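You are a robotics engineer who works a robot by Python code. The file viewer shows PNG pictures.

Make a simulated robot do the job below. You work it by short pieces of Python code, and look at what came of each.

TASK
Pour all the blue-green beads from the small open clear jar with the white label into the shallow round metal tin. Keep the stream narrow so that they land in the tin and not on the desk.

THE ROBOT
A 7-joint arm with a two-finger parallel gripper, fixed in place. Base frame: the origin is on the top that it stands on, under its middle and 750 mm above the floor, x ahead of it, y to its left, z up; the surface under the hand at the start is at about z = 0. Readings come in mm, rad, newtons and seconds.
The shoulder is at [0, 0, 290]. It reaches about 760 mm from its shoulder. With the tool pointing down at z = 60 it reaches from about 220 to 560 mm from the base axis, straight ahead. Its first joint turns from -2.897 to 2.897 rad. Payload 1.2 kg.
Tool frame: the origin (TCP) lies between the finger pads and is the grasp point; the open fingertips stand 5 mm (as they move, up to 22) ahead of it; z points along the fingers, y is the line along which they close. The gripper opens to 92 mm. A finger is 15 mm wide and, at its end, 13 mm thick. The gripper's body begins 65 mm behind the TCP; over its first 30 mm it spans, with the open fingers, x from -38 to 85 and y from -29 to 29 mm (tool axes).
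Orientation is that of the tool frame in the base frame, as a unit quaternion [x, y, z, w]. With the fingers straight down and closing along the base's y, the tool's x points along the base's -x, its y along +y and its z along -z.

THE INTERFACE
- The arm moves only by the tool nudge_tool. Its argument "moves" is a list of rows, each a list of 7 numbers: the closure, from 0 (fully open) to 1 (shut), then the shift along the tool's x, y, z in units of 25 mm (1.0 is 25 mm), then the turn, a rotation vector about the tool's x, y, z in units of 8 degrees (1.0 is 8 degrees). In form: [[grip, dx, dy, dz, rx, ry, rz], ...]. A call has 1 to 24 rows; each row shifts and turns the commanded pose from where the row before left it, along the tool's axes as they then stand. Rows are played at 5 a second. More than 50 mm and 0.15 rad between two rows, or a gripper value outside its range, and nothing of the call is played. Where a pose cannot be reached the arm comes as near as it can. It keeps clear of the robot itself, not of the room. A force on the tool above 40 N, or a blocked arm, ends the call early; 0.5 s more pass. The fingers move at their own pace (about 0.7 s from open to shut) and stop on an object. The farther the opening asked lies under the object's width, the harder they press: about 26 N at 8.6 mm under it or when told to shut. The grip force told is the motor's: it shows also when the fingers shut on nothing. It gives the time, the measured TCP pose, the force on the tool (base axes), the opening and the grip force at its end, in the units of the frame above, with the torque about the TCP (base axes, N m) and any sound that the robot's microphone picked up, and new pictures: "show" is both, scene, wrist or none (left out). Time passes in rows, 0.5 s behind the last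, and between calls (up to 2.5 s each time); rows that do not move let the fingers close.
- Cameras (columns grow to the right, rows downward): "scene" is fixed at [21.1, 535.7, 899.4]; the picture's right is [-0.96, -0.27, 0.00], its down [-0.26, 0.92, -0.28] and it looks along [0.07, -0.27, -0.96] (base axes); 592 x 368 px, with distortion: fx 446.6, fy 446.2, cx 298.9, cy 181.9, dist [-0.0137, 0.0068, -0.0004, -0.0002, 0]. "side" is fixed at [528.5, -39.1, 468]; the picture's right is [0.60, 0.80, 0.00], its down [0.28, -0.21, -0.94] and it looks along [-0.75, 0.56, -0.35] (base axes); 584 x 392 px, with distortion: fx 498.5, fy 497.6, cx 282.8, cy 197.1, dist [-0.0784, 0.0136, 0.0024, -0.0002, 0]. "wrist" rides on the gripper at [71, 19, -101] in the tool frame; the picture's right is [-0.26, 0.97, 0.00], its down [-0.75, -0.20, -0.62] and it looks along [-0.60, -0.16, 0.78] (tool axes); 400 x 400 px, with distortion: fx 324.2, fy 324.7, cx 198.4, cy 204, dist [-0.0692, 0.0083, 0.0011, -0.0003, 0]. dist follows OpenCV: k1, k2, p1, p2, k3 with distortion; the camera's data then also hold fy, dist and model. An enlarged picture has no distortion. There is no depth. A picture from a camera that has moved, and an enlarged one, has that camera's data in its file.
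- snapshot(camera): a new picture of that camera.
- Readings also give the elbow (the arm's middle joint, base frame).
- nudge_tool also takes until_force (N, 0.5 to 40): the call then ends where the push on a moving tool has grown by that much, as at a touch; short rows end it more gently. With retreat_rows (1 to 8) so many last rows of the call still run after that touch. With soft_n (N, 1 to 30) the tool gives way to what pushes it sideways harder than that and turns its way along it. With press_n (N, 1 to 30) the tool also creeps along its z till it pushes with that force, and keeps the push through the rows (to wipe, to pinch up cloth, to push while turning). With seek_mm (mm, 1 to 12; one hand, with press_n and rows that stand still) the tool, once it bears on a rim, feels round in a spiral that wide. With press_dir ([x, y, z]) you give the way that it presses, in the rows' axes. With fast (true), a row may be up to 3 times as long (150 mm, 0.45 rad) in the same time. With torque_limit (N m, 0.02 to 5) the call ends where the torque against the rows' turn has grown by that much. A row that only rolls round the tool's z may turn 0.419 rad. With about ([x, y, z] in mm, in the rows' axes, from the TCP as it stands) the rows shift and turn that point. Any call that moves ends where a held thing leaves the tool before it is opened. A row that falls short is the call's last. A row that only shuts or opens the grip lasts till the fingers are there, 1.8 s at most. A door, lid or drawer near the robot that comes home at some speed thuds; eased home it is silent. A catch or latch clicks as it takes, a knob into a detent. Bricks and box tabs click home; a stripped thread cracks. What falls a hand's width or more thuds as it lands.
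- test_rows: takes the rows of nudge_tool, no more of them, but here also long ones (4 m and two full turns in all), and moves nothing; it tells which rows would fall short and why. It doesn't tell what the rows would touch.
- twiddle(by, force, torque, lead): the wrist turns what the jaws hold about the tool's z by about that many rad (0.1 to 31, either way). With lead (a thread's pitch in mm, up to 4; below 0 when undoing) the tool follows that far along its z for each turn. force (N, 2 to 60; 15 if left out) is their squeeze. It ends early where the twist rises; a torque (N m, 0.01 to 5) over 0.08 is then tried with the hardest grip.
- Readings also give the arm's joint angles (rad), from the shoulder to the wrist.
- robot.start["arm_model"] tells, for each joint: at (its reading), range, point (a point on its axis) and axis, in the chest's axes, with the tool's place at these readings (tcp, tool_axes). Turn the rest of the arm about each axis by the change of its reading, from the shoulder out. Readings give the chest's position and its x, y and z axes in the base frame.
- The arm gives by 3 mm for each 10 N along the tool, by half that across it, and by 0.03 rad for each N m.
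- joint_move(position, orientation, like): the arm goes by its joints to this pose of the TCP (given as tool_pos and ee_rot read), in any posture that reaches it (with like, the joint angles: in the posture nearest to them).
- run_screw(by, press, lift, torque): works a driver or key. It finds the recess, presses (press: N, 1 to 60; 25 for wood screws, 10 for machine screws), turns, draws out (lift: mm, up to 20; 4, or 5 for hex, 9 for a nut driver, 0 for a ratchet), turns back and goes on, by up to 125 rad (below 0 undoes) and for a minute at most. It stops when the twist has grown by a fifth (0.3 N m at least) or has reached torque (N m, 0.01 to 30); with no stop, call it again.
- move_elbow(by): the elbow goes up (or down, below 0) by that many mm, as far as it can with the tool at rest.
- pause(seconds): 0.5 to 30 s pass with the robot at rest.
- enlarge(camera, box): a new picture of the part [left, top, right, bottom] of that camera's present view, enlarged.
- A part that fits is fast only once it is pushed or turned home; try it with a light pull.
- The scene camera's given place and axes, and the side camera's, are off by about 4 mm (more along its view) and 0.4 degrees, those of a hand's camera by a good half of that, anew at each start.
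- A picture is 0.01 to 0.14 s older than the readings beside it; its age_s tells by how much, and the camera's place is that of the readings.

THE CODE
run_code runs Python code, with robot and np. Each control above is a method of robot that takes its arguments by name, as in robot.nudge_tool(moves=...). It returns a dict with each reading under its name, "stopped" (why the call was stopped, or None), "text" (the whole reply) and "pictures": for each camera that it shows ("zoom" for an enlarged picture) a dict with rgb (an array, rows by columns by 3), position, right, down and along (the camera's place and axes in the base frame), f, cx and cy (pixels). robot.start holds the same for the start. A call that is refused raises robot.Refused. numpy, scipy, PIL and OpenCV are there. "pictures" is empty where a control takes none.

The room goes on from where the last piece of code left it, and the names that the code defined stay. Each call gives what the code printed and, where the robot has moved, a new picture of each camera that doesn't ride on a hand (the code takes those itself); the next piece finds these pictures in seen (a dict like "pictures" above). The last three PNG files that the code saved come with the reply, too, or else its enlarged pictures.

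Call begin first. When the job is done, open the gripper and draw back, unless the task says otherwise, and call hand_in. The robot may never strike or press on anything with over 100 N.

Request:
begin()

```text
The code runs in /workdir/runs/start0.
t: 0.0
tool_pos: [165.0, 289.3, 405.1]
ee_rot: [0.0, 1.0, 0.0, 0.0]
wrist_force: [-0.4, -0.6, -0.2]
moment: [0.01, 0.04, 0.0]
width: 91.8
gripper_force: 0.0
joint angles: [-1.033, 0.115, -0.003, 1.468, -0.124, 1.559, 1.154]
elbow: [31.2, 50.2, 573.1]
chest position: [0.7, -0.5, 291.2]
chest axes: [[1.0, 0.0, 0.0], [0.0, 1.0, 0.0], [0.0, 0.0, 1.0]]
at 0 s; pictures: scene, side
```

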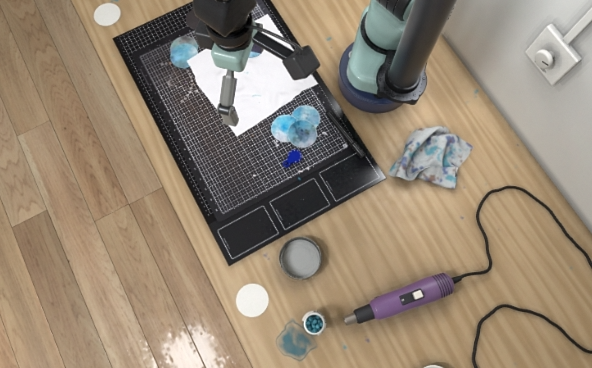

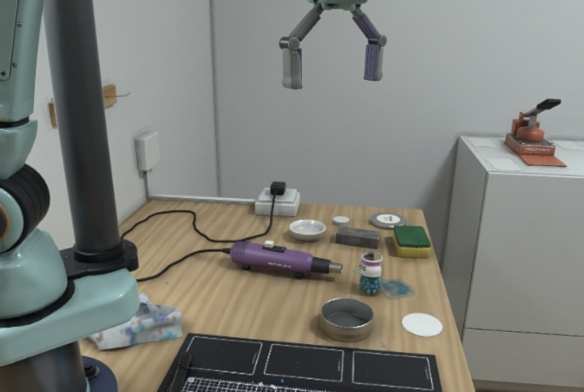

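```python
import json
print(robot.start.keys())
for k,v in robot.start.items():
    if k!='pictures': print(k, v)
for k,v in robot.start['pictures'].items():
    print(k, {a:b for a,b in v.items() if a!='rgb'})
r=robot.enlarge(camera='scene', box=[250,220,370,368])
r2=robot.enlarge(camera='side', box=[300,230,450,350])
w=robot.snapshot(camera='wrist')
from PIL import Image
Image.fromarray(r['pictures']['zoom']['rgb']).save('a.png')
Image.fromarray(r2['pictures']['zoom']['rgb']).save('b.png')
Image.fromarray(w['pictures']['wrist']['rgb']).save('c.png')
for q in (r,r2,w):
    for k,v in q['pictures'].items():
        print(k, v['rgb'].shape,{a:b for a,b in v.items() if a!='rgb'})
```

```text
dict_keys(['stopped', 'text', 't', 'tool_pos', 'ee_rot', 'wrist_force', 'moment', 'width', 'gripper_force', 'joint angles', 'elbow', 'chest position', 'chest axes', 'pictures', 'arm_model'])
stopped None
text t: 0.0
tool_pos: [165.0, 289.3, 405.1]
ee_rot: [0.0, 1.0, 0.0, 0.0]
wrist_force: [-0.4, -0.6, -0.2]
moment: [0.01, 0.04, 0.0]
width: 91.8
gripper_force: 0.0
joint angles: [-1.033, 0.115, -0.003, 1.468, -0.124, 1.559, 1.154]
elbow: [31.2, 50.2, 573.1]
chest position: [0.7, -0.5, 291.2]
chest axes: [[1.0, 0.0, 0.0], [0.0, 1.0, 0.0], [0.0, 0.0, 1.0]]
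t 0.0
tool_pos [165.0, 289.3, 405.1]
ee_rot [0.0, 1.0, 0.0, 0.0]
wrist_force [-0.4, -0.6, -0.2]
moment [0.01, 0.04, 0.0]
width 91.8
gripper_force 0.0
joint angles [-1.033, 0.115, -0.003, 1.468, -0.124, 1.559, 1.154]
elbow [31.2, 50.2, 573.1]
chest position [0.7, -0.5, 291.2]
chest axes [[1.0, 0.0, 0.0], [0.0, 1.0, 0.0], [0.0, 0.0, 1.0]]
arm_model {'at': [-1.03358, 0.11467, -0.00367, 1.46765, -0.12339, 1.55928, 1.15331], 'range': [[-2.86234, 2.86234], [-1.46608, 2.05949], [-2.56563, 2.56563], [0.03491, 2.56563], [-1.46608, 1.46608], [-2.00713, 2.00713], [-3.00197, 3.00197]], 'point': [[0.0, 0.0, -100.0], [0.0, 0.0, 0.0], [5.1, 8.5, 86.5], [32.3, 54.0, 284.7], [143.7, 239.5, 312.2], [165.6, 288.9, 311.6], [165.5, 288.9, 241.6]], 'axis': [[0.0, 0.0, -1.0], [-0.8592, 0.5117, 0.0], [0.0585, 0.0982, 0.9934], [-0.8573, 0.5149, -0.0004], [-0.0055, -0.01, -0.9999], [-0.9141, 0.4055, 0.001], [-0.0008, 0.0006, -1.0]], 'slides': [False, False, False, False, False, False, False], 'tcp': [165.4, 289.0, 115.6], 'tool_axes': [[-1.0, 0.0, 0.0008], [0.0, 1.0, 0.0006], [-0.0008, 0.0006, -1.0]]}
scene {'position': array([ 21.1, 535.7, 899.4]), 'right': array([-0.9634, -0.2681,  0.    ]), 'down': array([-0.2574,  0.9249, -0.2797]), 'along': array([ 0.075 , -0.2694, -0.9601]), 'f': 446.6, 'cx': 298.9, 'cy': 181.9, 'fy': 446.2, 'dist': array([-0.0137,  0.0068, -0.0004, -0.0002,  0.    ]), 'model': 'radial', 'age_s': 0.021}
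wrist {'position': array([ 94.2, 308.6, 506.3]), 'right': array([0.2624, 0.965 , 0.    ]), 'down': array([ 0.7542, -0.2051,  0.6237]), 'along': array([ 0.6019, -0.1637, -0.7817]), 'f': 324.2, 'cx': 198.4, 'cy': 204.0, 'fy': 324.7, 'dist': array([-0.0692,  0.0083,  0.0011, -0.0003,  0.    ]), 'model': 'radial', 'age_s': 0.047}
side {'position': array([528.5, -39.1, 468. ]), 'right': array([0.5951, 0.8037, 0.    ]), 'down': array([ 0.2794, -0.2069, -0.9376]), 'along': array([-0.7535,  0.558 , -0.3477]), 'f': 498.5, 'cx': 282.8, 'cy': 197.1, 'fy': 497.6, 'dist': array([-0.0784,  0.0136,  0.0024, -0.0002,  0.    ]), 'model': 'radial', 'age_s': 0.03}
zoom (373, 592, 3) {'position': array([ 21.1, 535.7, 899.4]), 'right': array([-0.9634, -0.2681,  0.    ]), 'down': array([-0.2574,  0.9249, -0.2797]), 'along': array([ 0.075 , -0.2694, -0.9601]), 'f': 1120.8, 'cx': 267.8, 'cy': -95.7, 'age_s': 0.021}
zoom (391, 584, 3) {'position': array([528.5, -39.1, 468. ]), 'right': array([0.5951, 0.8037, 0.    ]), 'down': array([ 0.2794, -0.2069, -0.9376]), 'along': array([-0.7535,  0.558 , -0.3477]), 'f': 1596.5, 'cx': -7.5, 'cy': -105.7, 'age_s': 0.03}
wrist (400, 400, 3) {'position': array([ 94.2, 308.6, 506.3]), 'right': array([0.2624, 0.965 , 0.    ]), 'down': array([ 0.7542, -0.2051,  0.6237]), 'along': array([ 0.6019, -0.1637, -0.7817]), 'f': 324.2, 'cx': 198.4, 'cy': 204.0, 'fy': 324.7, 'dist': array([-0.0692,  0.0083,  0.0011, -0.0003,  0.    ]), 'model': 'radial', 'age_s': 0.047}
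at 0 s; pictures: a.png, b.png, c.png
```

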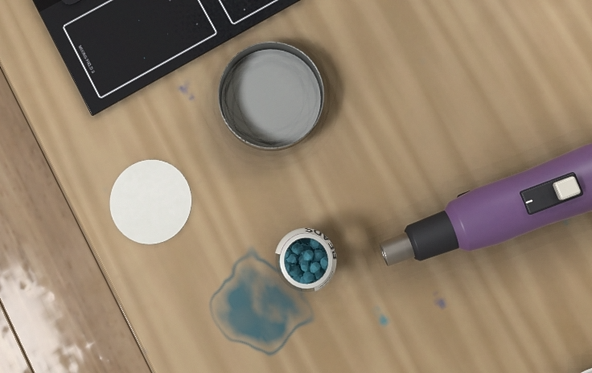

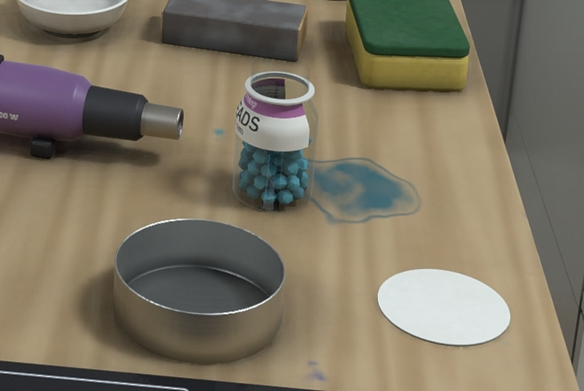

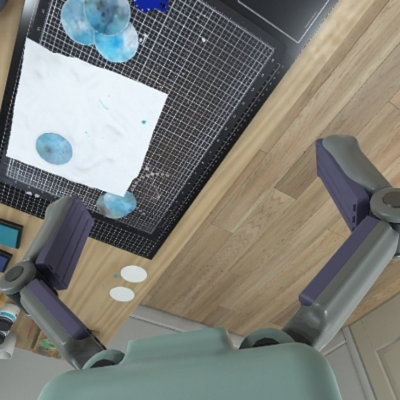

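```python
import numpy as np, cv2
from PIL import Image
from scipy.spatial.transform import Rotation as R
def save(p,name,scale=1):
    im=Image.fromarray(p['rgb'])
    if scale!=1: im=im.resize((int(im.width*scale),int(im.height*scale)),Image.LANCZOS)
    im.save(name)
def ray(p,u,v):
    fx=p['f']; fy=p.get('fy',fx)
    if 'dist' in p and p['dist'] is not None:
        K=np.array([[fx,0,p['cx']],[0,fy,p['cy']],[0,0,1]])
        x,y=cv2.undistortPoints(np.array([[[u,v]]],float),K,np.array(p['dist']))[0,0]
    else:
        x,y=(u-p['cx'])/fx,(v-p['cy'])/fy
    d=np.array(p['right'])*x+np.array(p['down'])*y+np.array(p['along'])
    return np.array(p['position'],float), d/np.linalg.norm(d)
def onz(p,u,v,z=0):
    o,d=ray(p,u,v); return o+d*(z-o[2])/d[2]
def proj(p,P):
    P=np.atleast_2d(P)-np.array(p['position'])
    X=np.stack([P@p['right'],P@p['down'],P@p['along']],1)
    fx=p['f']; fy=p.get('fy',fx)
    K=np.array([[fx,0,p['cx']],[0,fy,p['cy']],[0,0,1]])
    dist=np.array(p['dist']) if p.get('dist') is not None else np.zeros(5)
    return cv2.projectPoints(X.astype(float),np.zeros(3),np.zeros(3),K,dist)[0][:,0]
def tri(*rs):
    A=np.zeros((3,3));b=np.zeros(3)
    for o,d in rs:
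        M=np.eye(3)-np.outer(d,d);A+=M;b+=M@o
    P=np.linalg.solve(A,b)
    return P,[np.linalg.norm(np.cross(P-o,d)) for o,d in rs]
zs1=robot.enlarge(camera='scene', box=[275,300,355,350])['pictures']['zoom']
zd1=robot.enlarge(camera='side', box=[335,245,410,300])['pictures']['zoom']
zd2=robot.enlarge(camera='side', box=[305,290,390,345])['pictures']['zoom']
save(zs1,'a.png',1.5);save(zd1,'b.png',1.5);save(zd2,'c.png',1.5)
print(zs1['rgb'].shape,zd1['rgb'].shape,zd2['rgb'].shape)
Z1=r['pictures']['zoom'];Z2=r2['pictures']['zoom']
print('jar top',tri(ray(Z1,307,262),ray(Z2,280,87)))
print('tin top',tri(ray(Z1,271.5,95),ray(Z2,200,266)))
print('disc',tri(ray(Z1,150.5,202),ray(Z2,443.5,306)))
```

```text
(373, 592, 3) (391, 584, 3) (391, 584, 3)
jar top (array([ -8.98899708, 550.83234391,  65.48340587]), [np.float64(3.163438755070371), np.float64(3.163438755070256)])
tin top (array([ 47.68552688, 439.83463612,  24.95415969]), [np.float64(3.099519320194355), np.float64(3.0995193201942697)])
disc (array([117.25942603, 541.46168814,  -1.60912253]), [np.float64(3.232195191683659), np.float64(3.2321951916836635)])
at 0 s; pictures: a.png, b.png, c.png
```

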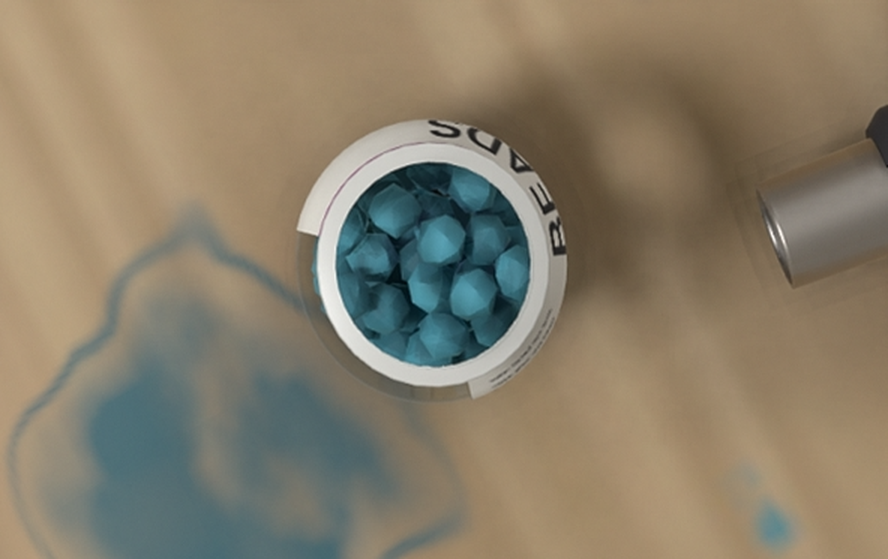

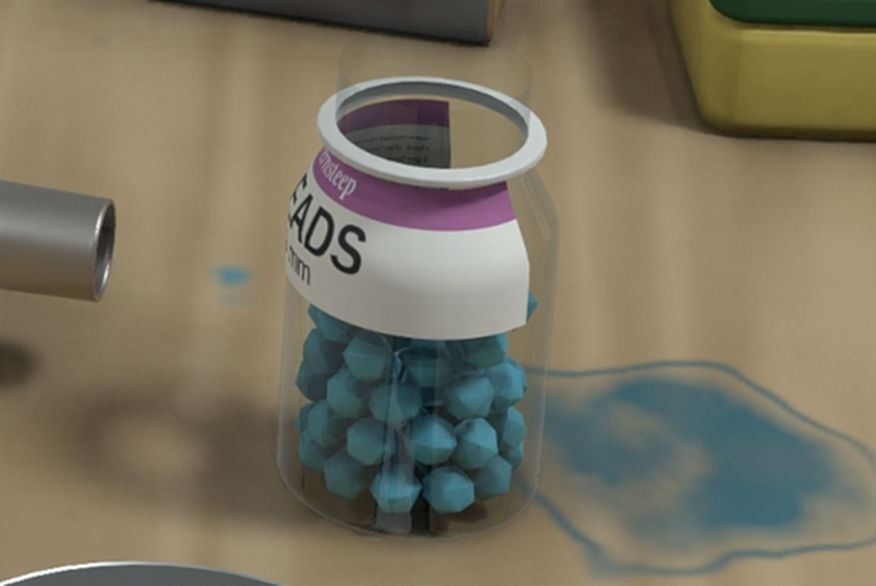

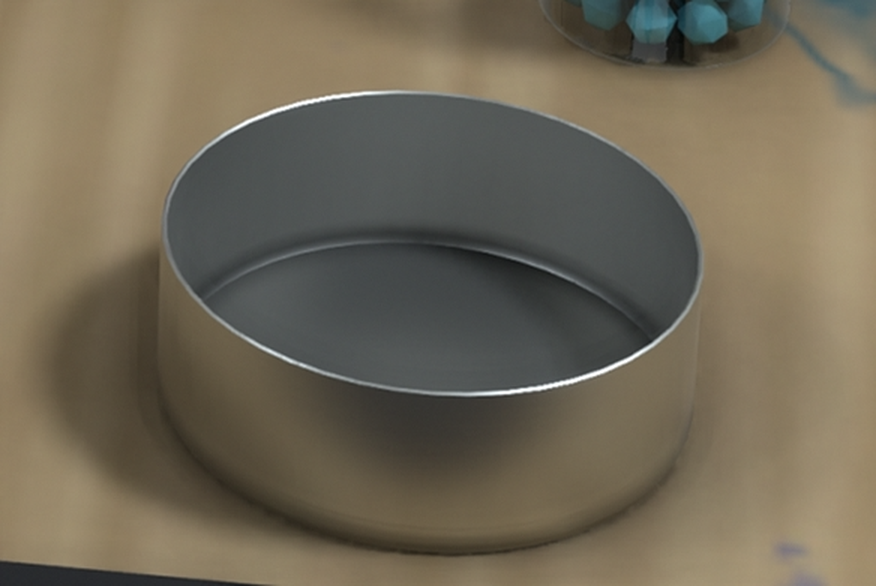

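```python
S=robot.start['pictures']['scene']; D=robot.start['pictures']['side']
print('gun nozzle',tri(ray(Z1,386,252),ray(Z2,181,123)))
print('gun back',onz(S,455,281,30), 'gun mid',onz(S,400,301,30))
print('desk edge',onz(S,75,0,0),onz(S,160,205,0),onz(S,243,368,0))
print('mat corners',onz(S,229,265),onz(S,386,178),onz(S,113,38))
print('cloth',onz(S,430,158,10))
for n,(u,v) in dict(sponge=(412,255),block=(358,246),dish=(307,236)).items(): print(n,onz(D,u,v,0))
AM=robot.start['arm_model']
q0=np.array(AM['at']);RNG=np.array(AM['range']);PT=np.array(AM['point']);AX=np.array(AM['axis']);AX/=np.linalg.norm(AX,axis=1)[:,None]
CH=np.array([0,0,290.])
T0=np.array(AM['tcp']);R0=np.array(AM['tool_axes']).T
def fk(q,all=False):
    Rm=np.eye(3);t=np.zeros(3);pts=[];axs=[]
    for i in range(7):
        pts.append(Rm@PT[i]+t+CH);axs.append(Rm@AX[i])
        Ri=R.from_rotvec(AX[i]*(q[i]-q0[i])).as_matrix()
        t=t+Rm@(PT[i]-Ri@PT[i]);Rm=Rm@Ri
    p=Rm@T0+t+CH
    if all: return p,Rm@R0,np.array(pts),np.array(axs)
    return p,Rm@R0
def ik(p,Rt,qs,it=100,center=0.0):
    q=np.array(qs,float)
    for k in range(it):
        pp,RR,pts,axs=fk(q,True)
        e=np.r_[(p-pp)/200,R.from_matrix(Rt@RR.T).as_rotvec()]
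        if np.linalg.norm(e)<1e-3 and (center==0 or k>15): break
        J=np.vstack([np.cross(axs,pp-pts).T/200,axs.T])
        Ji=J.T@np.linalg.inv(J@J.T+1e-3*np.eye(6))
        dq=Ji@e
        if center:
            mid=RNG.mean(1);hw=(RNG[:,1]-RNG[:,0])/2
            g=-((q-mid)/hw)**5
            dq+=center*(np.eye(7)-Ji@J)@g
        m=np.abs(dq).max()
        if m>0.3:dq*=0.3/m
        q=np.clip(q+dq,RNG[:,0],RNG[:,1])
    pp,RR=fk(q)
    return q,np.linalg.norm(p-pp),np.linalg.norm(R.from_matrix(Rt@RR.T).as_rotvec())
def toolR(az,pitch,camup=True):
    az,pitch=np.radians([az,pitch])
    h=np.array([np.cos(az),np.sin(az),0]);a=np.array([0,0,1.])
    Z=np.cos(pitch)*h-np.sin(pitch)*a;X=np.sin(pitch)*h+np.cos(pitch)*a
    if not camup:X=-X
    return np.stack([X,np.cross(Z,X),Z],1)
np.set_printoptions(precision=2,suppress=True,linewidth=160)
JAR=np.array([-9,551,0.]);TIN=np.array([48,440,0.])
rng=np.random.default_rng(0)
for al in (15,25):
  for az in (40,55,70,85,100,115):
    sols=[]
    for s in range(8):
        qs=np.array([-1.57,0.9,0,1.5,0,0,0])+rng.uniform(-1,1,7)*np.array([.5,.4,1.2,.5,.8,1,3])
        q,ep,er=ik(JAR+[0,0,30],toolR(az,al),qs,60,0.3)
        if ep<2 and er<0.02: sols.append(q)
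    sols.sort(key=lambda q:-np.min(np.minimum(q-RNG[:,0],RNG[:,1]-q)))
    print(al,az,len(sols),[ (q,fk(q,True)[2][3][2].round()) for q in sols[:2]])
```

```text
gun nozzle (array([-64.56936147, 529.65872412,  26.22037596]), [np.float64(4.261886098630119), np.float64(4.2618860986302)])
gun back [-250.95858607  401.88908384   30.        ] gun mid [-157.31060683  466.12043544   30.        ]
desk edge [728.55152268  -9.77918177   0.        ] [354.82019272 408.40208434   0.        ] [ 94.7576511  661.86204889   0.        ]
mat corners [179.18744747 486.85001111   0.        ] [-8.29229748e+01  2.25968142e+02 -1.13686838e-13] [6.00597465e+02 6.35615805e+01 1.13686838e-13]
cloth [-161.82359463  161.3735163    10.        ]
sponge [-50.49182697 721.7327836    0.        ]
block [-148.07196903  662.04958286    0.        ]
dish [-252.71145824  606.59935181    0.        ]
15 40 7 [(array([-2.2 ,  1.62, -0.4 ,  1.01,  0.96,  0.26, -2.  ]), np.float64(249.0)), (array([-2.2 ,  1.62, -0.41,  1.01,  0.94,  0.27, -1.99]), np.float64(249.0))]
15 55 8 [(array([-2.15,  1.49, -0.3 ,  1.34,  0.91, -0.2 , -1.95]), np.float64(285.0)), (array([-2.08,  1.47, -0.18,  1.32,  0.98, -0.27, -2.02]), np.float64(290.0))]
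15 70 8 [(array([-2.07,  1.42, -0.27,  1.54,  0.83, -0.61, -2.  ]), np.float64(304.0)), (array([-2.17,  1.47, -0.42,  1.55,  0.76, -0.54, -1.89]), np.float64(293.0))]
15 85 8 [(array([-1.92,  1.36, -0.25,  1.65,  0.57, -1.  , -2.29]), np.float64(321.0)), (array([-1.97,  1.38, -0.3 ,  1.65,  0.58, -0.98, -2.23]), np.float64(317.0))]
15 100 8 [(array([-1.18,  1.39,  0.29,  1.63, -0.66, -0.91,  2.15]), np.float64(314.0)), (array([-1.08,  1.44,  0.42,  1.64, -0.65, -0.86,  2.01]), np.float64(301.0))]
15 115 8 [(array([-0.98,  1.48,  0.43,  1.52, -0.77, -0.46,  1.87]), np.float64(290.0)), (array([-0.95,  1.49,  0.48,  1.52, -0.74, -0.43,  1.83]), np.float64(286.0))]
25 40 8 [(array([-2.13,  1.47, -0.29,  1.12,  0.86,  0.22, -2.06]), np.float64(291.0)), (array([-2.16,  1.48, -0.36,  1.13,  0.79,  0.26, -2.01]), np.float64(289.0))]
25 55 8 [(array([-2.05,  1.35, -0.19,  1.4 ,  0.79, -0.21, -2.12]), np.float64(326.0)), (array([-2.18,  1.39, -0.4 ,  1.43,  0.65, -0.12, -1.99]), np.float64(316.0))]
25 70 8 [(array([-1.99,  1.28, -0.21,  1.6 ,  0.61, -0.55, -2.24]), np.float64(344.0)), (array([-1.93,  1.27, -0.13,  1.59,  0.65, -0.58, -2.3 ]), np.float64(348.0))]
25 85 8 [(array([-2.11,  1.35, -0.57,  1.7 ,  0.2 , -0.8 , -2.29]), np.float64(330.0)), (array([-2.13,  1.36, -0.59,  1.7 ,  0.19, -0.79, -2.27]), np.float64(328.0))]
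25 100 8 [(array([-1.02,  1.37,  0.6 ,  1.69, -0.26, -0.73,  2.18]), np.float64(324.0)), (array([-0.9 ,  1.46,  0.77,  1.69, -0.2 , -0.7 ,  2.01]), np.float64(299.0))]
25 115 8 [(array([-1.06,  1.33,  0.37,  1.57, -0.57, -0.43,  2.1 ]), np.float64(333.0)), (array([-0.73,  1.59,  0.93,  1.6 , -0.19, -0.3 ,  1.67]), np.float64(266.0))]
at 0 s; pictures: none, as the robot has not moved
```

```python
def pour_pose(lip,azd,theta,al,L=46,rl=15):
    # jar tilted by theta toward azimuth azd; lip = low point of mouth
    Rt=toolR(azd,al+theta)
    a_,t_=np.radians([azd,theta]);d=np.array([np.cos(a_),np.sin(a_),0]);z=np.array([0,0,1.])
    ax=np.sin(t_)*d+np.cos(t_)*z; hh=np.cos(t_)*d-np.sin(t_)*z
    return lip-ax*L-hh*rl,Rt
for azd in (20,0,-30,-90,-120,-135):
    q=np.array([-1.5,0.8,0,1.5,0,0.8,-1.5 if azd>-60 else 0])
    print('azd',azd)
    for th in (45,70,90,110,130,150):
        p,Rt=pour_pose(TIN+[0,0,45],azd,th,20)
        q,ep,er=ik(p,Rt,q,100,0.3)
        print('  ',th,p.round(),q,round(ep,1),round(er,3))
g=robot.enlarge(camera='side', box=[240,0,420,110])['pictures']['zoom'];save(g,'a.png',1.5)
g=robot.enlarge(camera='scene', box=[160,0,340,130])['pictures']['zoom'];save(g,'b.png',1.5)
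```

```text
azd 20
   45 [  7. 425.  23.] [-1.88  0.99 -0.12  1.7   0.36  0.38 -1.82] 0.0 0.0
   70 [  3. 423.  43.] [-1.59  0.91 -0.05  1.64 -0.05  0.6  -1.9 ] 0.0 0.0
   90 [  5. 424.  60.] [-1.36  0.98  0.02  1.46 -0.43  0.84 -1.82] 0.0 0.0
   110 [ 12. 427.  75.] [-1.08  1.2   0.29  1.16 -0.72  1.17 -1.62] 0.0 0.0
   130 [ 24. 431.  86.] [-0.9   1.54  0.8   0.81 -0.51  1.62 -1.69] 0.0 0.0
   150 [ 39. 437.  92.] [-1.14  1.86  1.1   0.03 -0.01  2.01 -2.08] 27.5 0.196
azd 0
   45 [  5. 440.  23.] [-1.87  1.09 -0.11  1.45  0.42  0.67 -1.58] 0.0 0.0
   70 [ -0. 440.  43.] [-1.53  0.95  0.07  1.55  0.07  0.65 -1.61] 0.0 0.0
   90 [  2. 440.  60.] [-1.27  0.96  0.18  1.51 -0.26  0.73 -1.6 ] 0.0 0.0
   110 [ 10. 440.  75.] [-1.02  1.11  0.32  1.38 -0.57  0.87 -1.53] 0.0 0.0
   130 [ 22. 440.  86.] [-0.8   1.38  0.59  1.15 -0.75  1.11 -1.43] 0.0 0.0
   150 [ 38. 440.  92.] [-0.67  1.74  1.03  0.9  -0.6   1.48 -1.49] 0.0 0.0
azd -30
   45 [ 11. 462.  23.] [-1.8   1.27 -0.14  1.02  0.44  1.1  -1.25] 0.0 0.0
   70 [  6. 464.  43.] [-1.45  1.02  0.21  1.39  0.24  0.72 -1.21] 0.0 0.0
   90 [  8. 463.  60.] [-1.16  0.96  0.37  1.58 -0.04  0.52 -1.23] 0.0 0.0
   110 [ 15. 459.  75.] [-0.91  1.01  0.44  1.66 -0.35  0.41 -1.31] 0.0 0.0
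   130 [ 26. 453.  86.] [-0.71  1.18  0.49  1.64 -0.65  0.42 -1.42] 0.0 0.0
   150 [ 39. 445.  92.] [-0.54  1.45  0.61  1.52 -0.85  0.56 -1.48] 0.0 0.0
azd -90
   45 [ 48. 483.  23.] [-1.49  1.57 -0.04  0.33 -0.    1.67 -0.09] 11.8 0.005
   70 [ 48. 488.  43.] [-1.47  1.09  0.01  1.22  0.01  0.83 -0.1 ] 0.0 0.0
   90 [ 48. 486.  60.] [-1.41  0.89  0.06  1.65  0.    0.26 -0.13] 0.0 0.0
   110 [ 48. 478.  75.] [-1.34  0.82  0.11  1.96 -0.04 -0.33 -0.18] 0.0 0.0
   130 [ 48. 466.  86.] [-1.25  0.9   0.13  2.16 -0.26 -0.92 -0.42] 0.0 0.0
   150 [ 48. 450.  92.] [-2.02  1.38 -0.84  2.17 -0.99 -1.61 -0.14] 0.1 0.0
azd -120
   45 [ 70. 477.  23.] [-1.35  1.61  0.14  0.25  0.    1.69  0.33] 2.1 0.01
   70 [ 72. 482.  43.] [-1.4   1.08  0.05  1.25  0.06  0.82  0.33] 0.0 0.0
   90 [ 71. 480.  60.] [-1.47  0.9   0.06  1.64  0.2   0.28  0.36] 0.0 0.0
   110 [ 67. 473.  75.] [-1.53  0.84  0.12  1.92  0.43 -0.23  0.5 ] 0.0 0.0
   130 [ 61. 462.  86.] [-1.67  0.96  0.13  2.06  0.86 -0.65  0.9 ] 0.0 0.0
   150 [ 53. 449.  92.] [-2.2   1.32 -0.34  2.07  1.17 -0.6   1.71] 0.0 0.0
azd -135
   45 [ 78. 470.  23.] [-1.26  1.46  0.22  0.58  0.04  1.48  0.51] 0.1 0.0
   70 [ 82. 474.  43.] [-1.35  1.06  0.12  1.29  0.15  0.79  0.51] 0.0 0.0
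   90 [ 81. 473.  60.] [-1.46  0.91  0.11  1.62  0.34  0.33  0.57] 0.0 0.0
   110 [ 75. 467.  75.] [-1.58  0.88  0.15  1.84  0.62 -0.08  0.74] 0.0 0.0
   130 [ 66. 458.  86.] [-1.81  1.    0.07  1.94  0.97 -0.33  1.11] 0.0 0.0
   150 [ 55. 447.  92.] [-2.2   1.28 -0.27  1.91  1.14 -0.24  1.56] 0.0 0.0
at 0 s; pictures: a.png, b.png
```

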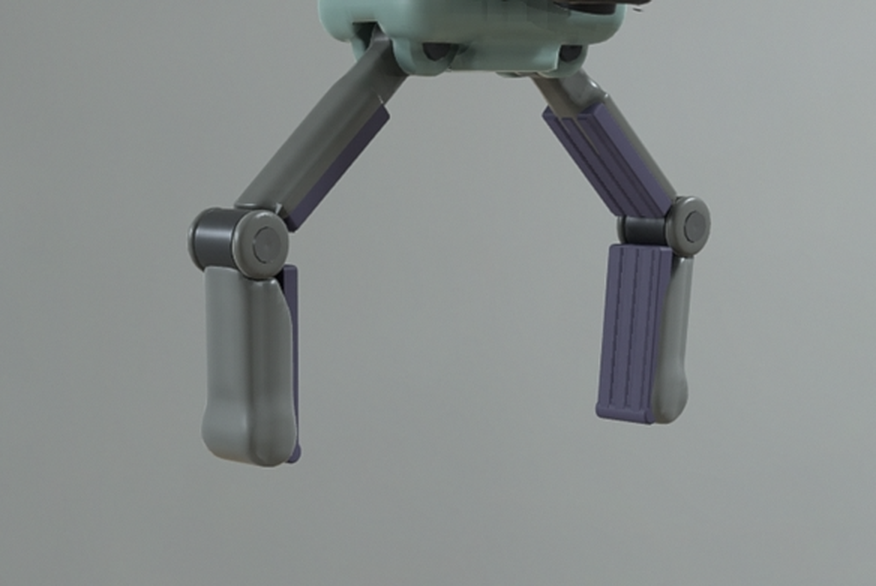

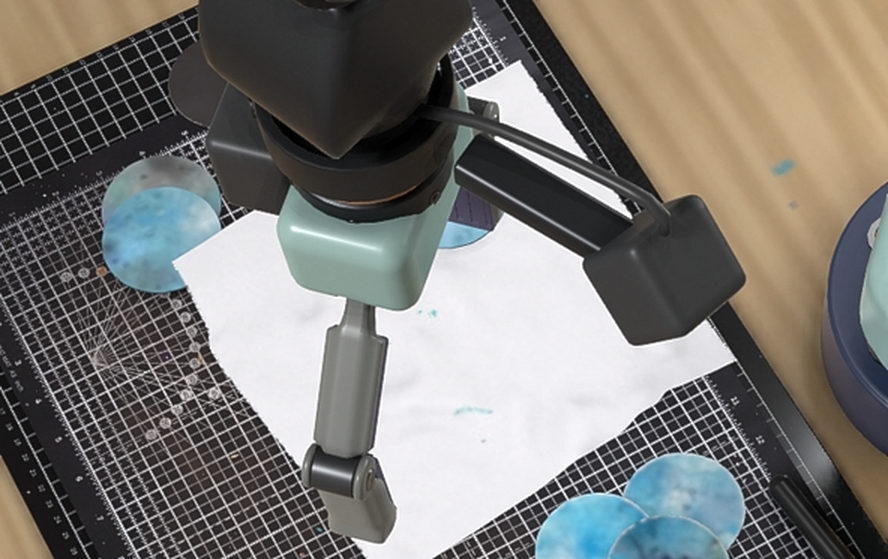

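```python
ST={'r':robot.start}
def pose(r=None):
    r=r or ST['r']
    return np.array(r['tool_pos'],float),R.from_quat(r['ee_rot']).as_matrix()
def rep(r):
    ST['r']=r
    p,Rm=pose(r)
    Z=Rm[:,2]
    print('t',r['t'],'pos',p,'Z',Z.round(3),'X',Rm[:,0].round(3),'F',r['wrist_force'],'M',r['moment'],'w',r['width'],'gf',r['gripper_force'],'q',r['joint angles'],'stop',r['stopped'])
    ex=[l for l in r['text'].split('\n') if not l.split(':')[0] in ('t','tool_pos','ee_rot','wrist_force','moment','width','gripper_force','joint angles','elbow','chest position','chest axes')]
    if ex: print('   ',ex)
    return r
p=np.array([-25,470,200.]);Rt=toolR(78,45)
q,ep,er=ik(p,Rt,[-1.95,1.0,-0.2,1.6,0.5,-0.3,-2.3],100,0.3);print(q,ep,er)
r=rep(robot.joint_move(position=p.tolist(),orientation=R.from_matrix(Rt).as_quat().tolist(),like=q.tolist()))
W1=robot.snapshot(camera='wrist')['pictures']['wrist'];save(W1,'c.png',2)
print(fk(np.array(r['joint angles']))[0])
```

```text
[-1.96  0.47 -0.24  2.05  0.19 -0.1  -2.77] 0.01723690201493508 0.000236129321657756
Traceback (most recent call last):
  File "code5", line 16, in <module>
    r=rep(robot.joint_move(position=p.tolist(),orientation=R.from_matrix(Rt).as_quat().tolist(),like=q.tolist()))
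          ~~~~~~~~~~~~~~~~^^^^^^^^^^^^^^^^^^^^^^^^^^^^^^^^^^^^^^^^^^^^^^^^^^^^^^^^^^^^^^^^^^^^^^^^^^^^^^^^^^^^^^
Refused: it found no way there; nothing moved
at 0 s; pictures: scene, side
```

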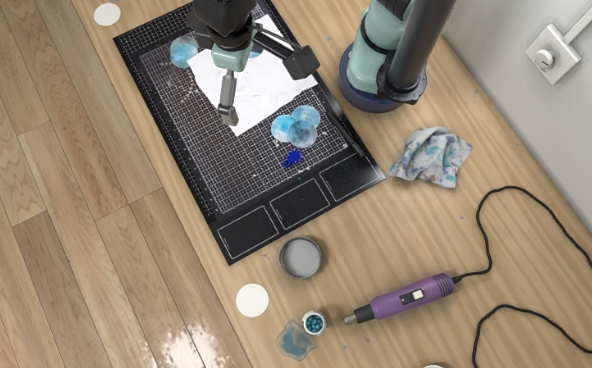

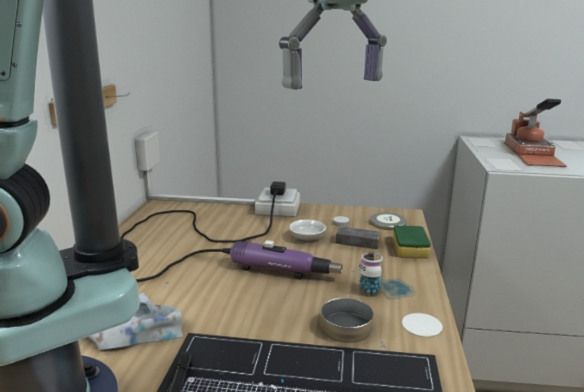

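```python
def rows_from(poses,grip,start=None):
    p,Rm=start or pose()
    rows=[]
    for i,(pn,Rn) in enumerate(poses):
        g=grip[i] if hasattr(grip,'__len__') else grip
        d=Rm.T@(pn-p)/25
        w=np.degrees(R.from_matrix(Rm.T@Rn).as_rotvec())/8
        rows.append([float(g)]+d.tolist()+w.tolist())
        p,Rm=pn,Rn
    return rows
def line(p1,R1,start=None,step=25,astep=6,n=None):
    p0,Ra=start or pose()
    w=R.from_matrix(R1@Ra.T).as_rotvec()
    n=n or max(1,int(np.ceil(max(np.linalg.norm(p1-p0)/step,np.degrees(np.linalg.norm(w))/astep))))
    return [(p0+(p1-p0)*s,R.from_rotvec(w*s).as_matrix()@Ra) for s in np.arange(1,n+1)/n]
P0,RA=pose()
wp=[(np.array([120,330,350.]),toolR(230,90)),(np.array([80,370,320.]),toolR(300,90)),(np.array([40,400,290.]),toolR(370,90)),(np.array([10,430,250.]),toolR(400,70)),(np.array([-10,450,220.]),toolR(420,55)),(np.array([-25,470,200.]),toolR(438,45))]
for k in range(1,len(wp)+1):
    t=robot.test_rows(moves=rows_from(wp[:k],0)); print(k,t['text'])
```

```text
1 every row is in reach
2 every row is in reach
3 every row is in reach
4 would fall short: row 4 (row 4: the arm would meet the robot's body; short by 58.0 mm and 0.628 rad; another posture of the arm reaches the last pose)
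5 would fall short: row 4 (row 4: the arm would meet the robot's body; short by 58.0 mm and 0.628 rad; another posture of the arm reaches the last pose)
6 would fall short: row 4 (row 4: the arm would meet the robot's body; short by 58.0 mm and 0.628 rad; another posture of the arm reaches the last pose)
at 0 s; pictures: scene, side
```

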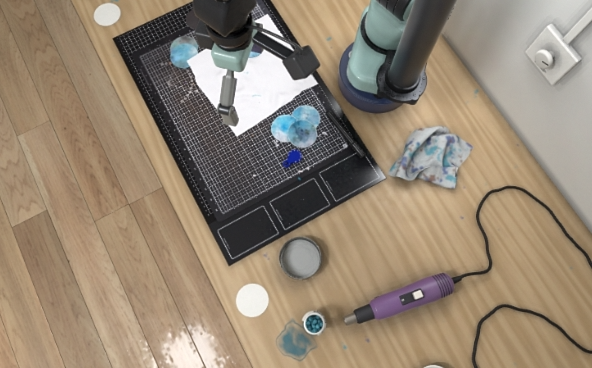

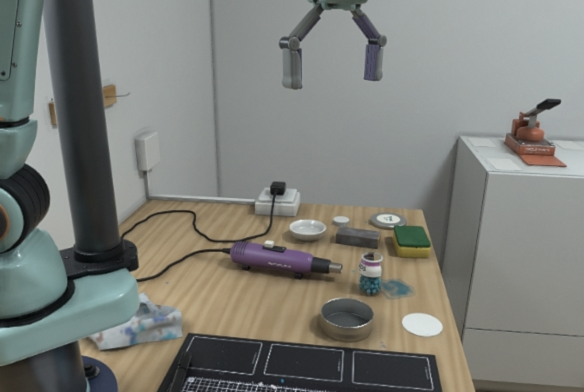

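```python
print(tri(ray(S,400,86),ray(D,98,250)))
print(proj(S,[[0,0,0],[0,0,290],[31,50,573]]),proj(D,[[0,0,0],[0,0,290],[31,50,573]]))
g=robot.enlarge(camera='side', box=[0,0,300,392])['pictures']['zoom'];save(g,'a.png',1.7)
g=robot.enlarge(camera='scene', box=[310,0,490,130])['pictures']['zoom'];save(g,'b.png',1.5)
```

```text
(array([-51.6 , 110.61, 188.67]), [np.float64(6.8291153738612245), np.float64(6.829115373861309)])
[[ 371.59   76.24]
 [ 399.21  -13.55]
 [ 419.25 -177.6 ]] [[  48.21  431.74]
 [  -2.7   208.73]
 [  10.32 -111.97]]
at 0 s; pictures: a.png, b.png
```

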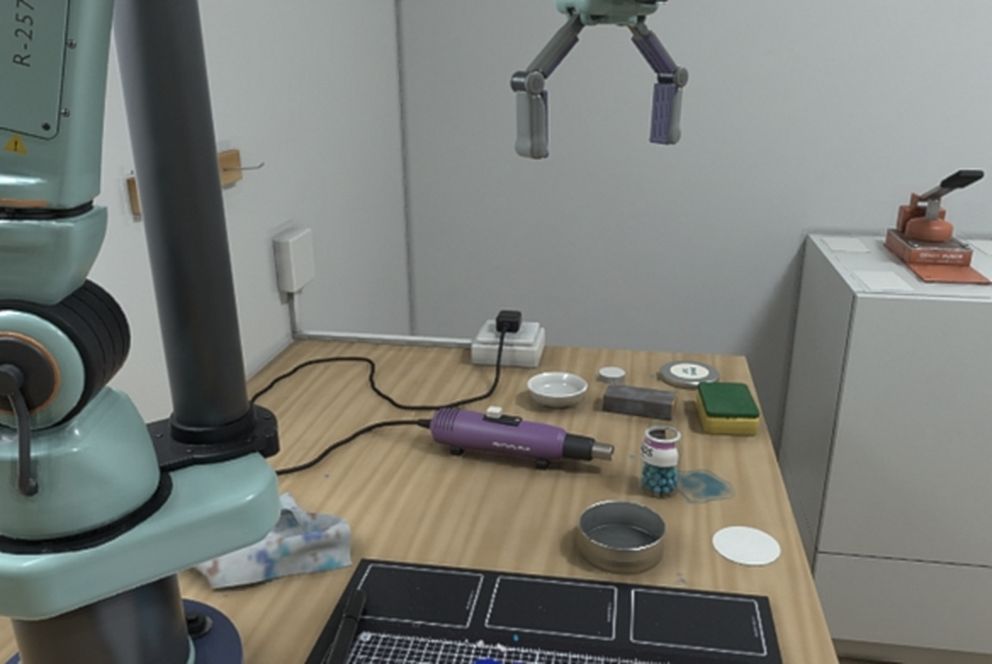

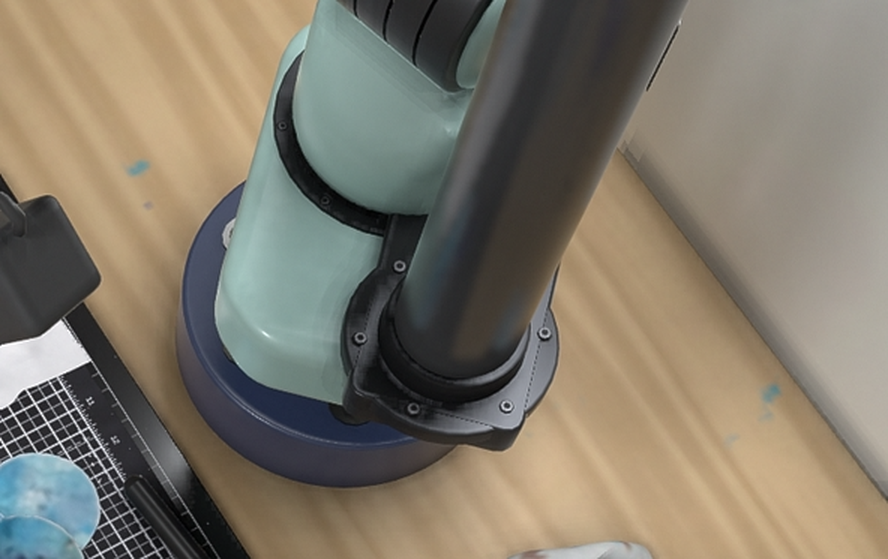

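```python
RNG[0,0]=-1.33
for al in (15,25,35):
  for az in (60,70,80,90,100,115,130,145,160):
    sols=[]
    for s in range(10):
        qs=np.array([-1.0,1.2,0,1.5,0,0,0])+rng.uniform(-1,1,7)*np.array([.3,.4,1.4,.5,1.2,1.5,3])
        q,ep,er=ik(JAR+[0,0,30],toolR(az,al),qs,80,0.1)
        if ep<2 and er<0.02: sols.append(q)
    sols.sort(key=lambda q:-np.min(np.minimum(q-RNG[:,0],RNG[:,1]-q)))
    print(al,az,len(sols),[ (q,fk(q,True)[2][3].round()) for q in sols[:1]])
```

```text
15 60 6 [(array([-1.12,  1.84,  1.22,  1.47,  0.5 , -1.53,  2.43]), array([ 96., 261., 204.]))]
15 70 6 [(array([-1.07,  1.69,  0.99,  1.59,  0.21, -1.38,  2.33]), array([116., 263., 239.]))]
15 80 6 [(array([-1.06,  1.56,  0.77,  1.66, -0.13, -1.23,  2.2 ]), array([123., 264., 271.]))]
15 90 7 [(array([-0.97,  1.58,  0.71,  1.67, -0.49, -1.01,  1.85]), array([147., 250., 266.]))]
15 100 4 [(array([-0.85,  1.63,  0.76,  1.64, -0.55, -0.73,  1.66]), array([175., 230., 253.]))]
15 115 5 [(array([-0.81,  1.6 ,  0.7 ,  1.54, -0.59, -0.34,  1.67]), array([186., 223., 260.]))]
15 130 7 [(array([-0.84,  1.59,  0.63,  1.33, -0.67,  0.05,  1.74]), array([181., 227., 260.]))]
15 145 3 [(array([-0.81,  1.74,  0.86,  1.04, -0.51,  0.58,  1.62]), array([179., 220., 223.]))]
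15 160 6 [(array([-0.97,  1.88,  1.29,  0.54,  0.13,  1.18,  1.09]), array([130., 242., 193.]))]
25 60 7 [(array([-1.13,  1.86,  1.45,  1.43,  1.05, -1.4 ,  2.76]), array([ 92., 263., 203.]))]
25 70 8 [(array([-1.01,  1.74,  1.24,  1.59,  0.66, -1.25,  2.51]), array([126., 256., 232.]))]
25 80 7 [(array([-0.96,  1.6 ,  1.03,  1.68,  0.32, -1.09,  2.33]), array([145., 252., 266.]))]
25 90 8 [(array([-0.83,  1.65,  1.03,  1.71,  0.  , -0.91,  1.91]), array([175., 230., 252.]))]
25 100 6 [(array([-0.86,  1.51,  0.83,  1.69, -0.18, -0.7 ,  1.94]), array([173., 235., 288.]))]
25 115 6 [(array([-0.68,  1.68,  1.05,  1.6 , -0.1 , -0.29,  1.57]), array([208., 200., 245.]))]
25 130 8 [(array([-0.79,  1.53,  0.78,  1.41, -0.35,  0.08,  1.7 ]), array([189., 222., 280.]))]
25 145 4 [(array([-0.91,  1.55,  0.61,  1.1 , -0.59,  0.45,  1.82]), array([165., 240., 272.]))]
25 160 7 [(array([-0.94,  1.74,  1.01,  0.72, -0.14,  1.02,  1.4 ]), array([147., 244., 225.]))]
35 60 1 [(array([-1.17,  1.74,  1.43,  1.37,  1.27, -1.1 ,  2.98]), array([ 83., 274., 236.]))]
35 70 5 [(array([-1.02,  1.74,  1.39,  1.53,  0.97, -1.07,  2.64]), array([123., 259., 236.]))]
35 80 4 [(array([-0.98,  1.56,  1.15,  1.63,  0.67, -0.89,  2.54]), array([140., 256., 280.]))]
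35 90 8 [(array([-0.87,  1.58,  1.13,  1.67,  0.42, -0.77,  2.21]), array([167., 238., 275.]))]
35 100 3 [(array([-0.71,  1.78,  1.34,  1.66,  0.38, -0.64,  1.75]), array([195., 206., 223.]))]
35 115 4 [(array([-0.82,  1.44,  0.89,  1.59, -0.01, -0.25,  1.9 ]), array([181., 228., 308.]))]
35 130 8 [(array([-0.77,  1.52,  0.97,  1.43,  0.02,  0.11,  1.65]), array([191., 220., 288.]))]
35 145 6 [(array([-0.82,  1.56,  0.98,  1.19,  0.03,  0.5 ,  1.49]), array([180., 229., 276.]))]
35 160 7 [(array([-0.95,  1.67,  1.15,  0.8 ,  0.36,  0.91,  1.08]), array([146., 249., 249.]))]
at 0 s; pictures: none, as the robot has not moved
```

```python
AZ=85;AL=22
h=np.array([np.cos(np.radians(AZ)),np.sin(np.radians(AZ)),0])
Rg=toolR(AZ,AL);G=JAR+[0,0,30]
wp=[(np.array([110,400,300.]),toolR(135,70)),(np.array([30,480,220.]),toolR(105,50)),(np.array([-10,490,170.]),toolR(90,40)),(G-Rg[:,2]*60+[0,0,30],Rg),(G,Rg),(G+[0,0,100],Rg)]
print(robot.test_rows(moves=rows_from(wp,0))['text'])
for azd in (225,240,255,270,285,300):
    w2=list(wp)
    w2.append((np.array([30,500,130.]),toolR(120,AL+40)))
    w2.append((np.array([50,490,130.]),toolR(170,AL+50)))
    w2.append((np.array([50,490,130.]),toolR(azd,AL+50)))
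    for th,zl in ((65,60),(80,45),(95,40),(110,35),(125,35),(140,38),(150,42)):
        w2.append(pour_pose(TIN+[0,0,zl],azd,th,AL))
    print(azd,robot.test_rows(moves=rows_from(w2,0))['text'])
```

```text
every row is in reach
225 would fall short: row 11, 15, 16 (row 11: the arm would meet the robot's body; short by 2.0 mm and 0.244 rad; another posture of the arm reaches the last pose)
240 would fall short: row 9, 10, 11, 12, 13, 14, 15, 16 (row 9: the arm would meet the robot's body; short by 0.0 mm and 0.07 rad; another posture of the arm reaches the last pose)
255 would fall short: row 9, 10, 11, 12, 13, 14, 15, 16 (row 9: the arm would meet the robot's body; short by 0.0 mm and 0.209 rad; another posture of the arm reaches the last pose)
270 would fall short: row 9, 10, 11, 12, 13, 14, 15, 16 (row 9: the arm would meet the robot's body; short by 0.0 mm and 0.576 rad; another posture of the arm reaches the last pose)
285 would fall short: row 9, 10, 11, 12, 13, 14, 15, 16 (row 9: the arm would meet the robot's body; short by 0.0 mm and 0.855 rad; another posture of the arm reaches the last pose)
300 would fall short: row 9, 10, 11, 12, 13, 14, 15, 16 (row 9: the arm would meet the robot's body; short by 0.0 mm and 1.082 rad; another posture of the arm reaches the last pose)
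at 0 s; pictures: scene, side
```

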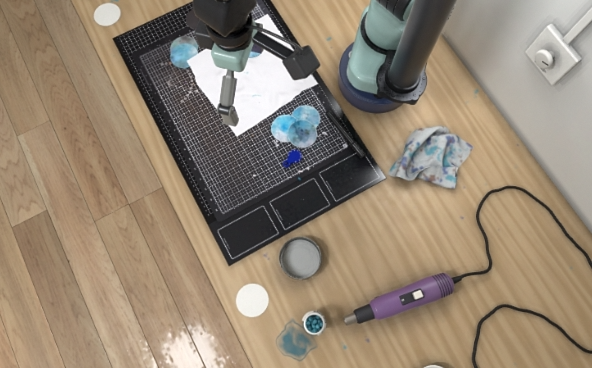

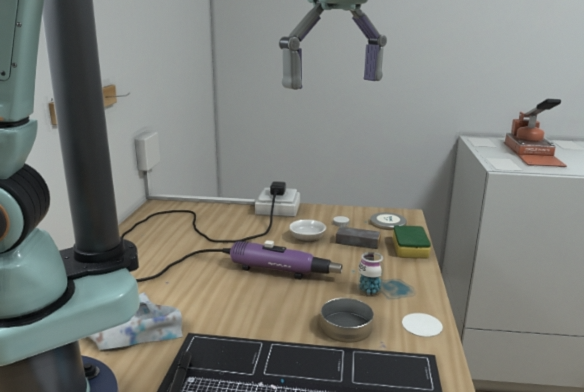

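```python
def play(poses,grip,hold=0,**kw):
    out=None
    while poses:
        ch,poses=poses[:24-hold],poses[24-hold:]
        rows=rows_from(ch,grip)
        if not poses: rows+= [[float(grip),0,0,0,0,0,0]]*hold
        out=rep(robot.nudge_tool(moves=rows,**kw))
        if out['stopped']: break
    return out
def path(wps,step=25,astep=6,start=None):
    s=start or pose();out=[]
    for p,Rm in wps:
        out+=line(np.array(p,float),Rm,s,step,astep);s=(np.array(p,float),Rm)
    return out
def wsnap(name=None,scale=2):
    w=robot.snapshot(camera='wrist')['pictures']['wrist']
    if name: save(w,name,scale)
    return w
r=play(path([(np.array([110,400,300.]),toolR(135,70)),(np.array([50,490,170.]),toolR(105,50))]),0,hold=2)
W1=wsnap('a.png')
r=play(path([(np.array([-10,510,140.]),toolR(88,38))]),0,hold=2)
W2=wsnap('b.png')
```

```text
t 3.9 pos [ 50.8 489.9 170.9] Z [-0.17  0.62 -0.77] X [-0.2   0.74  0.64] F [0.4, -0.6, 0.0] M [0.03, 0.04, 0.01] w 91.8 gf 0.0 q [-0.735, 0.77, 0.864, 1.876, 0.195, 0.058, 2.482] stop None
    ['mean force: [0.26, 0.67, -0.37]', "joints allow a turn about the tool's z of: [0.873, -5.585]"]
t 5.1 pos [ -9.1 510.3 139.5] Z [ 0.03  0.79 -0.61] X [0.02 0.61 0.79] F [-0.4, -0.6, -0.2] M [0.0, -0.01, 0.01] w 91.8 gf 0.1 q [-1.03, 0.904, 0.859, 1.972, 0.531, -0.518, 2.95] stop None
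    ['mean force: [0.2, 0.03, -0.3]', "joints allow a turn about the tool's z of: [0.524, -2.269]"]
at 5 s; pictures: scene, side, a.png, b.png
```

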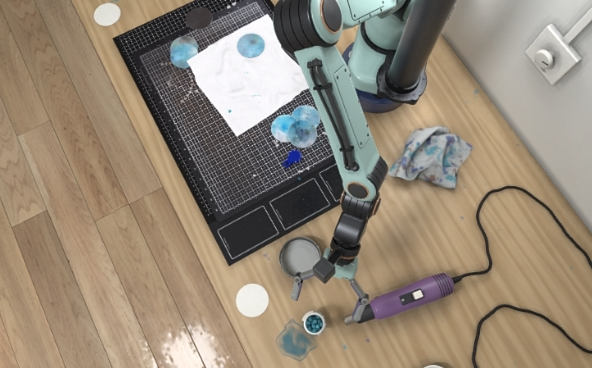

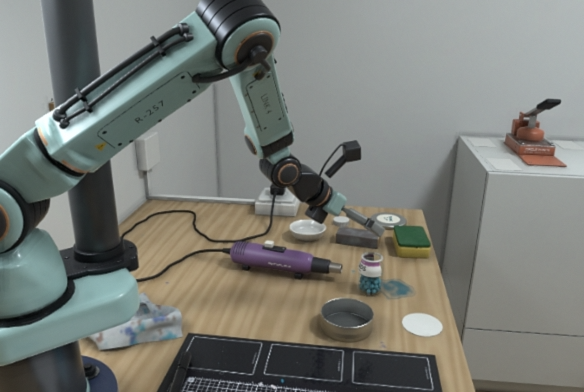

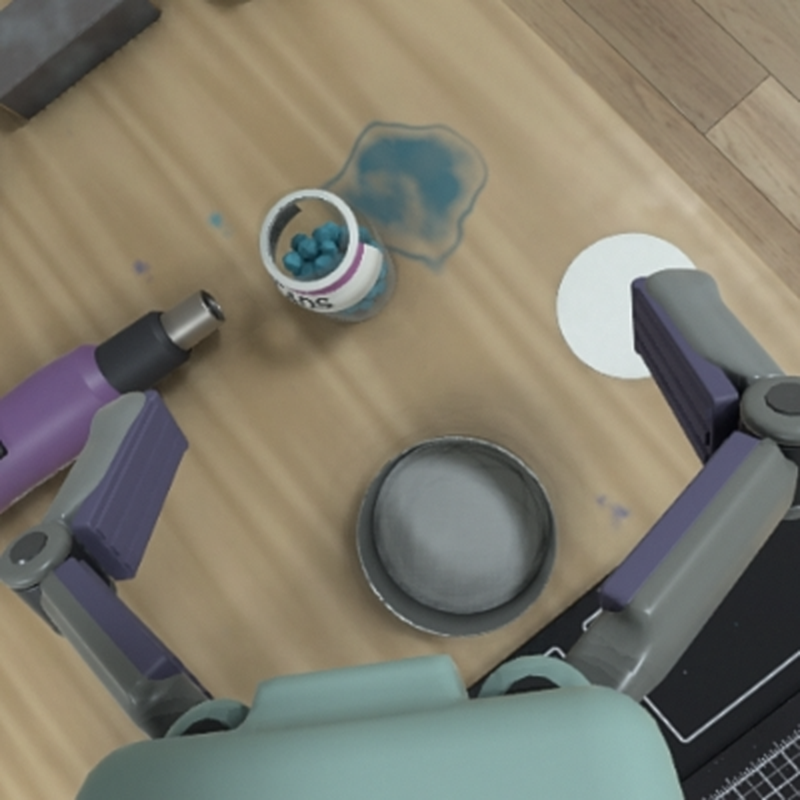

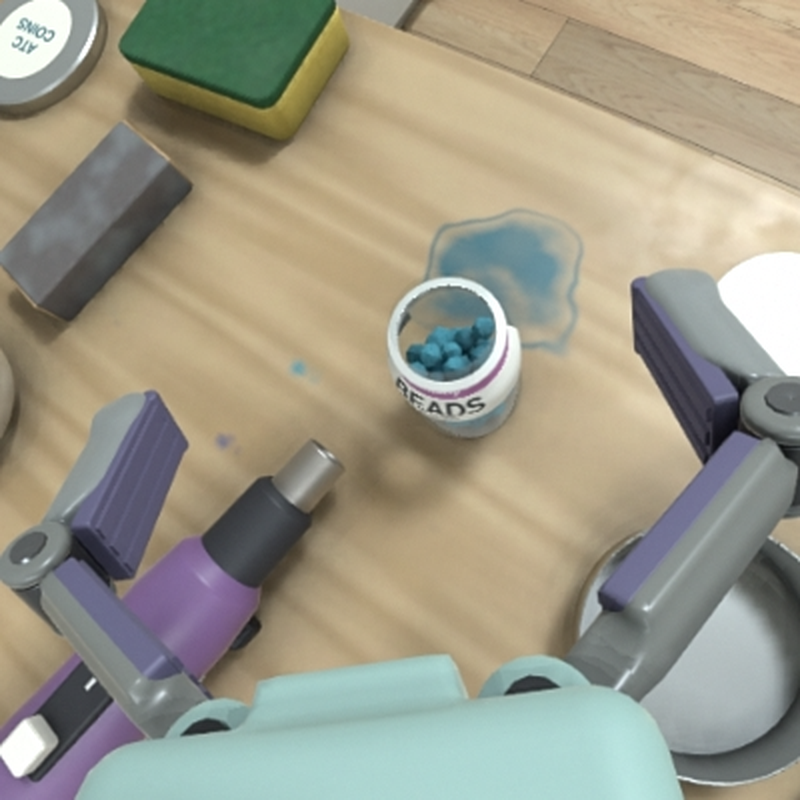

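```python
def px(u,v,s=2): return ((u+0.5)/s-0.5,(v+0.5)/s-0.5)
print('ring',tri(ray(W1,*px(310,241)),ray(W2,*px(448.5,335))))
print('nozzle',tri(ray(W1,*px(212,306)),ray(W2,*px(328,456))))
print('spot',tri(ray(W1,*px(216,220)),ray(W2,*px(298,368))),onz(W1,*px(216,220)),onz(W2,*px(298,368)),onz(Z1,383,320),onz(Z2,218,132))
print('spot2',tri(ray(W1,*px(141,267)),ray(W2,*px(224,441))),onz(W1,*px(141,267)),onz(W2,*px(224,441)),onz(Z1,440,303))
for z in (26,28,30):
    pts=np.array([onz(W1,*px(u,v),z) for u,v in [(456,436),(556,535),(457,636),(357,536)]])
    print(z,pts.mean(0),np.linalg.norm(pts-pts.mean(0),axis=1))
wz=robot.enlarge(camera='wrist',box=[175,115,285,225])['pictures']['zoom'];save(wz,'a.png',2)
g=robot.enlarge(camera='side', box=[250,125,420,250])['pictures']['zoom'];save(g,'b.png',1.7);GS=g
print(wz['rgb'].shape,g['rgb'].shape)
```

```text
ring (array([ -1.97, 542.76,  69.66]), [np.float64(0.8877761532545838), np.float64(0.8877761532543718)])
nozzle (array([-57.35, 523.24,  31.7 ]), [np.float64(0.751443828839509), np.float64(0.7514438288394517)])
spot (array([-70.36, 568.32,   7.47]), [np.float64(1.05244093753959), np.float64(1.052440937539457)]) [-73.42 569.48   0.  ] [-73.28 572.15   0.  ] [-79.92 574.66   0.  ] [-74.48 576.24   0.  ]
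spot2 (array([-107.19,  544.69,    9.7 ]), [np.float64(1.002488117041872), np.float64(1.002488117041955)]) [-112.62  545.77    0.  ] [-112.29  548.37    0.  ] [-118.6   551.34    0.  ]
26 [ 54.39 431.07  26.  ] [41.64 41.05 41.97 42.03]
28 [ 54.53 431.47  28.  ] [41.33 40.74 41.66 41.72]
30 [ 54.66 431.88  30.  ] [41.02 40.44 41.35 41.41]
(400, 400, 3) (391, 584, 3)
at 5 s; pictures: a.png, b.png
```

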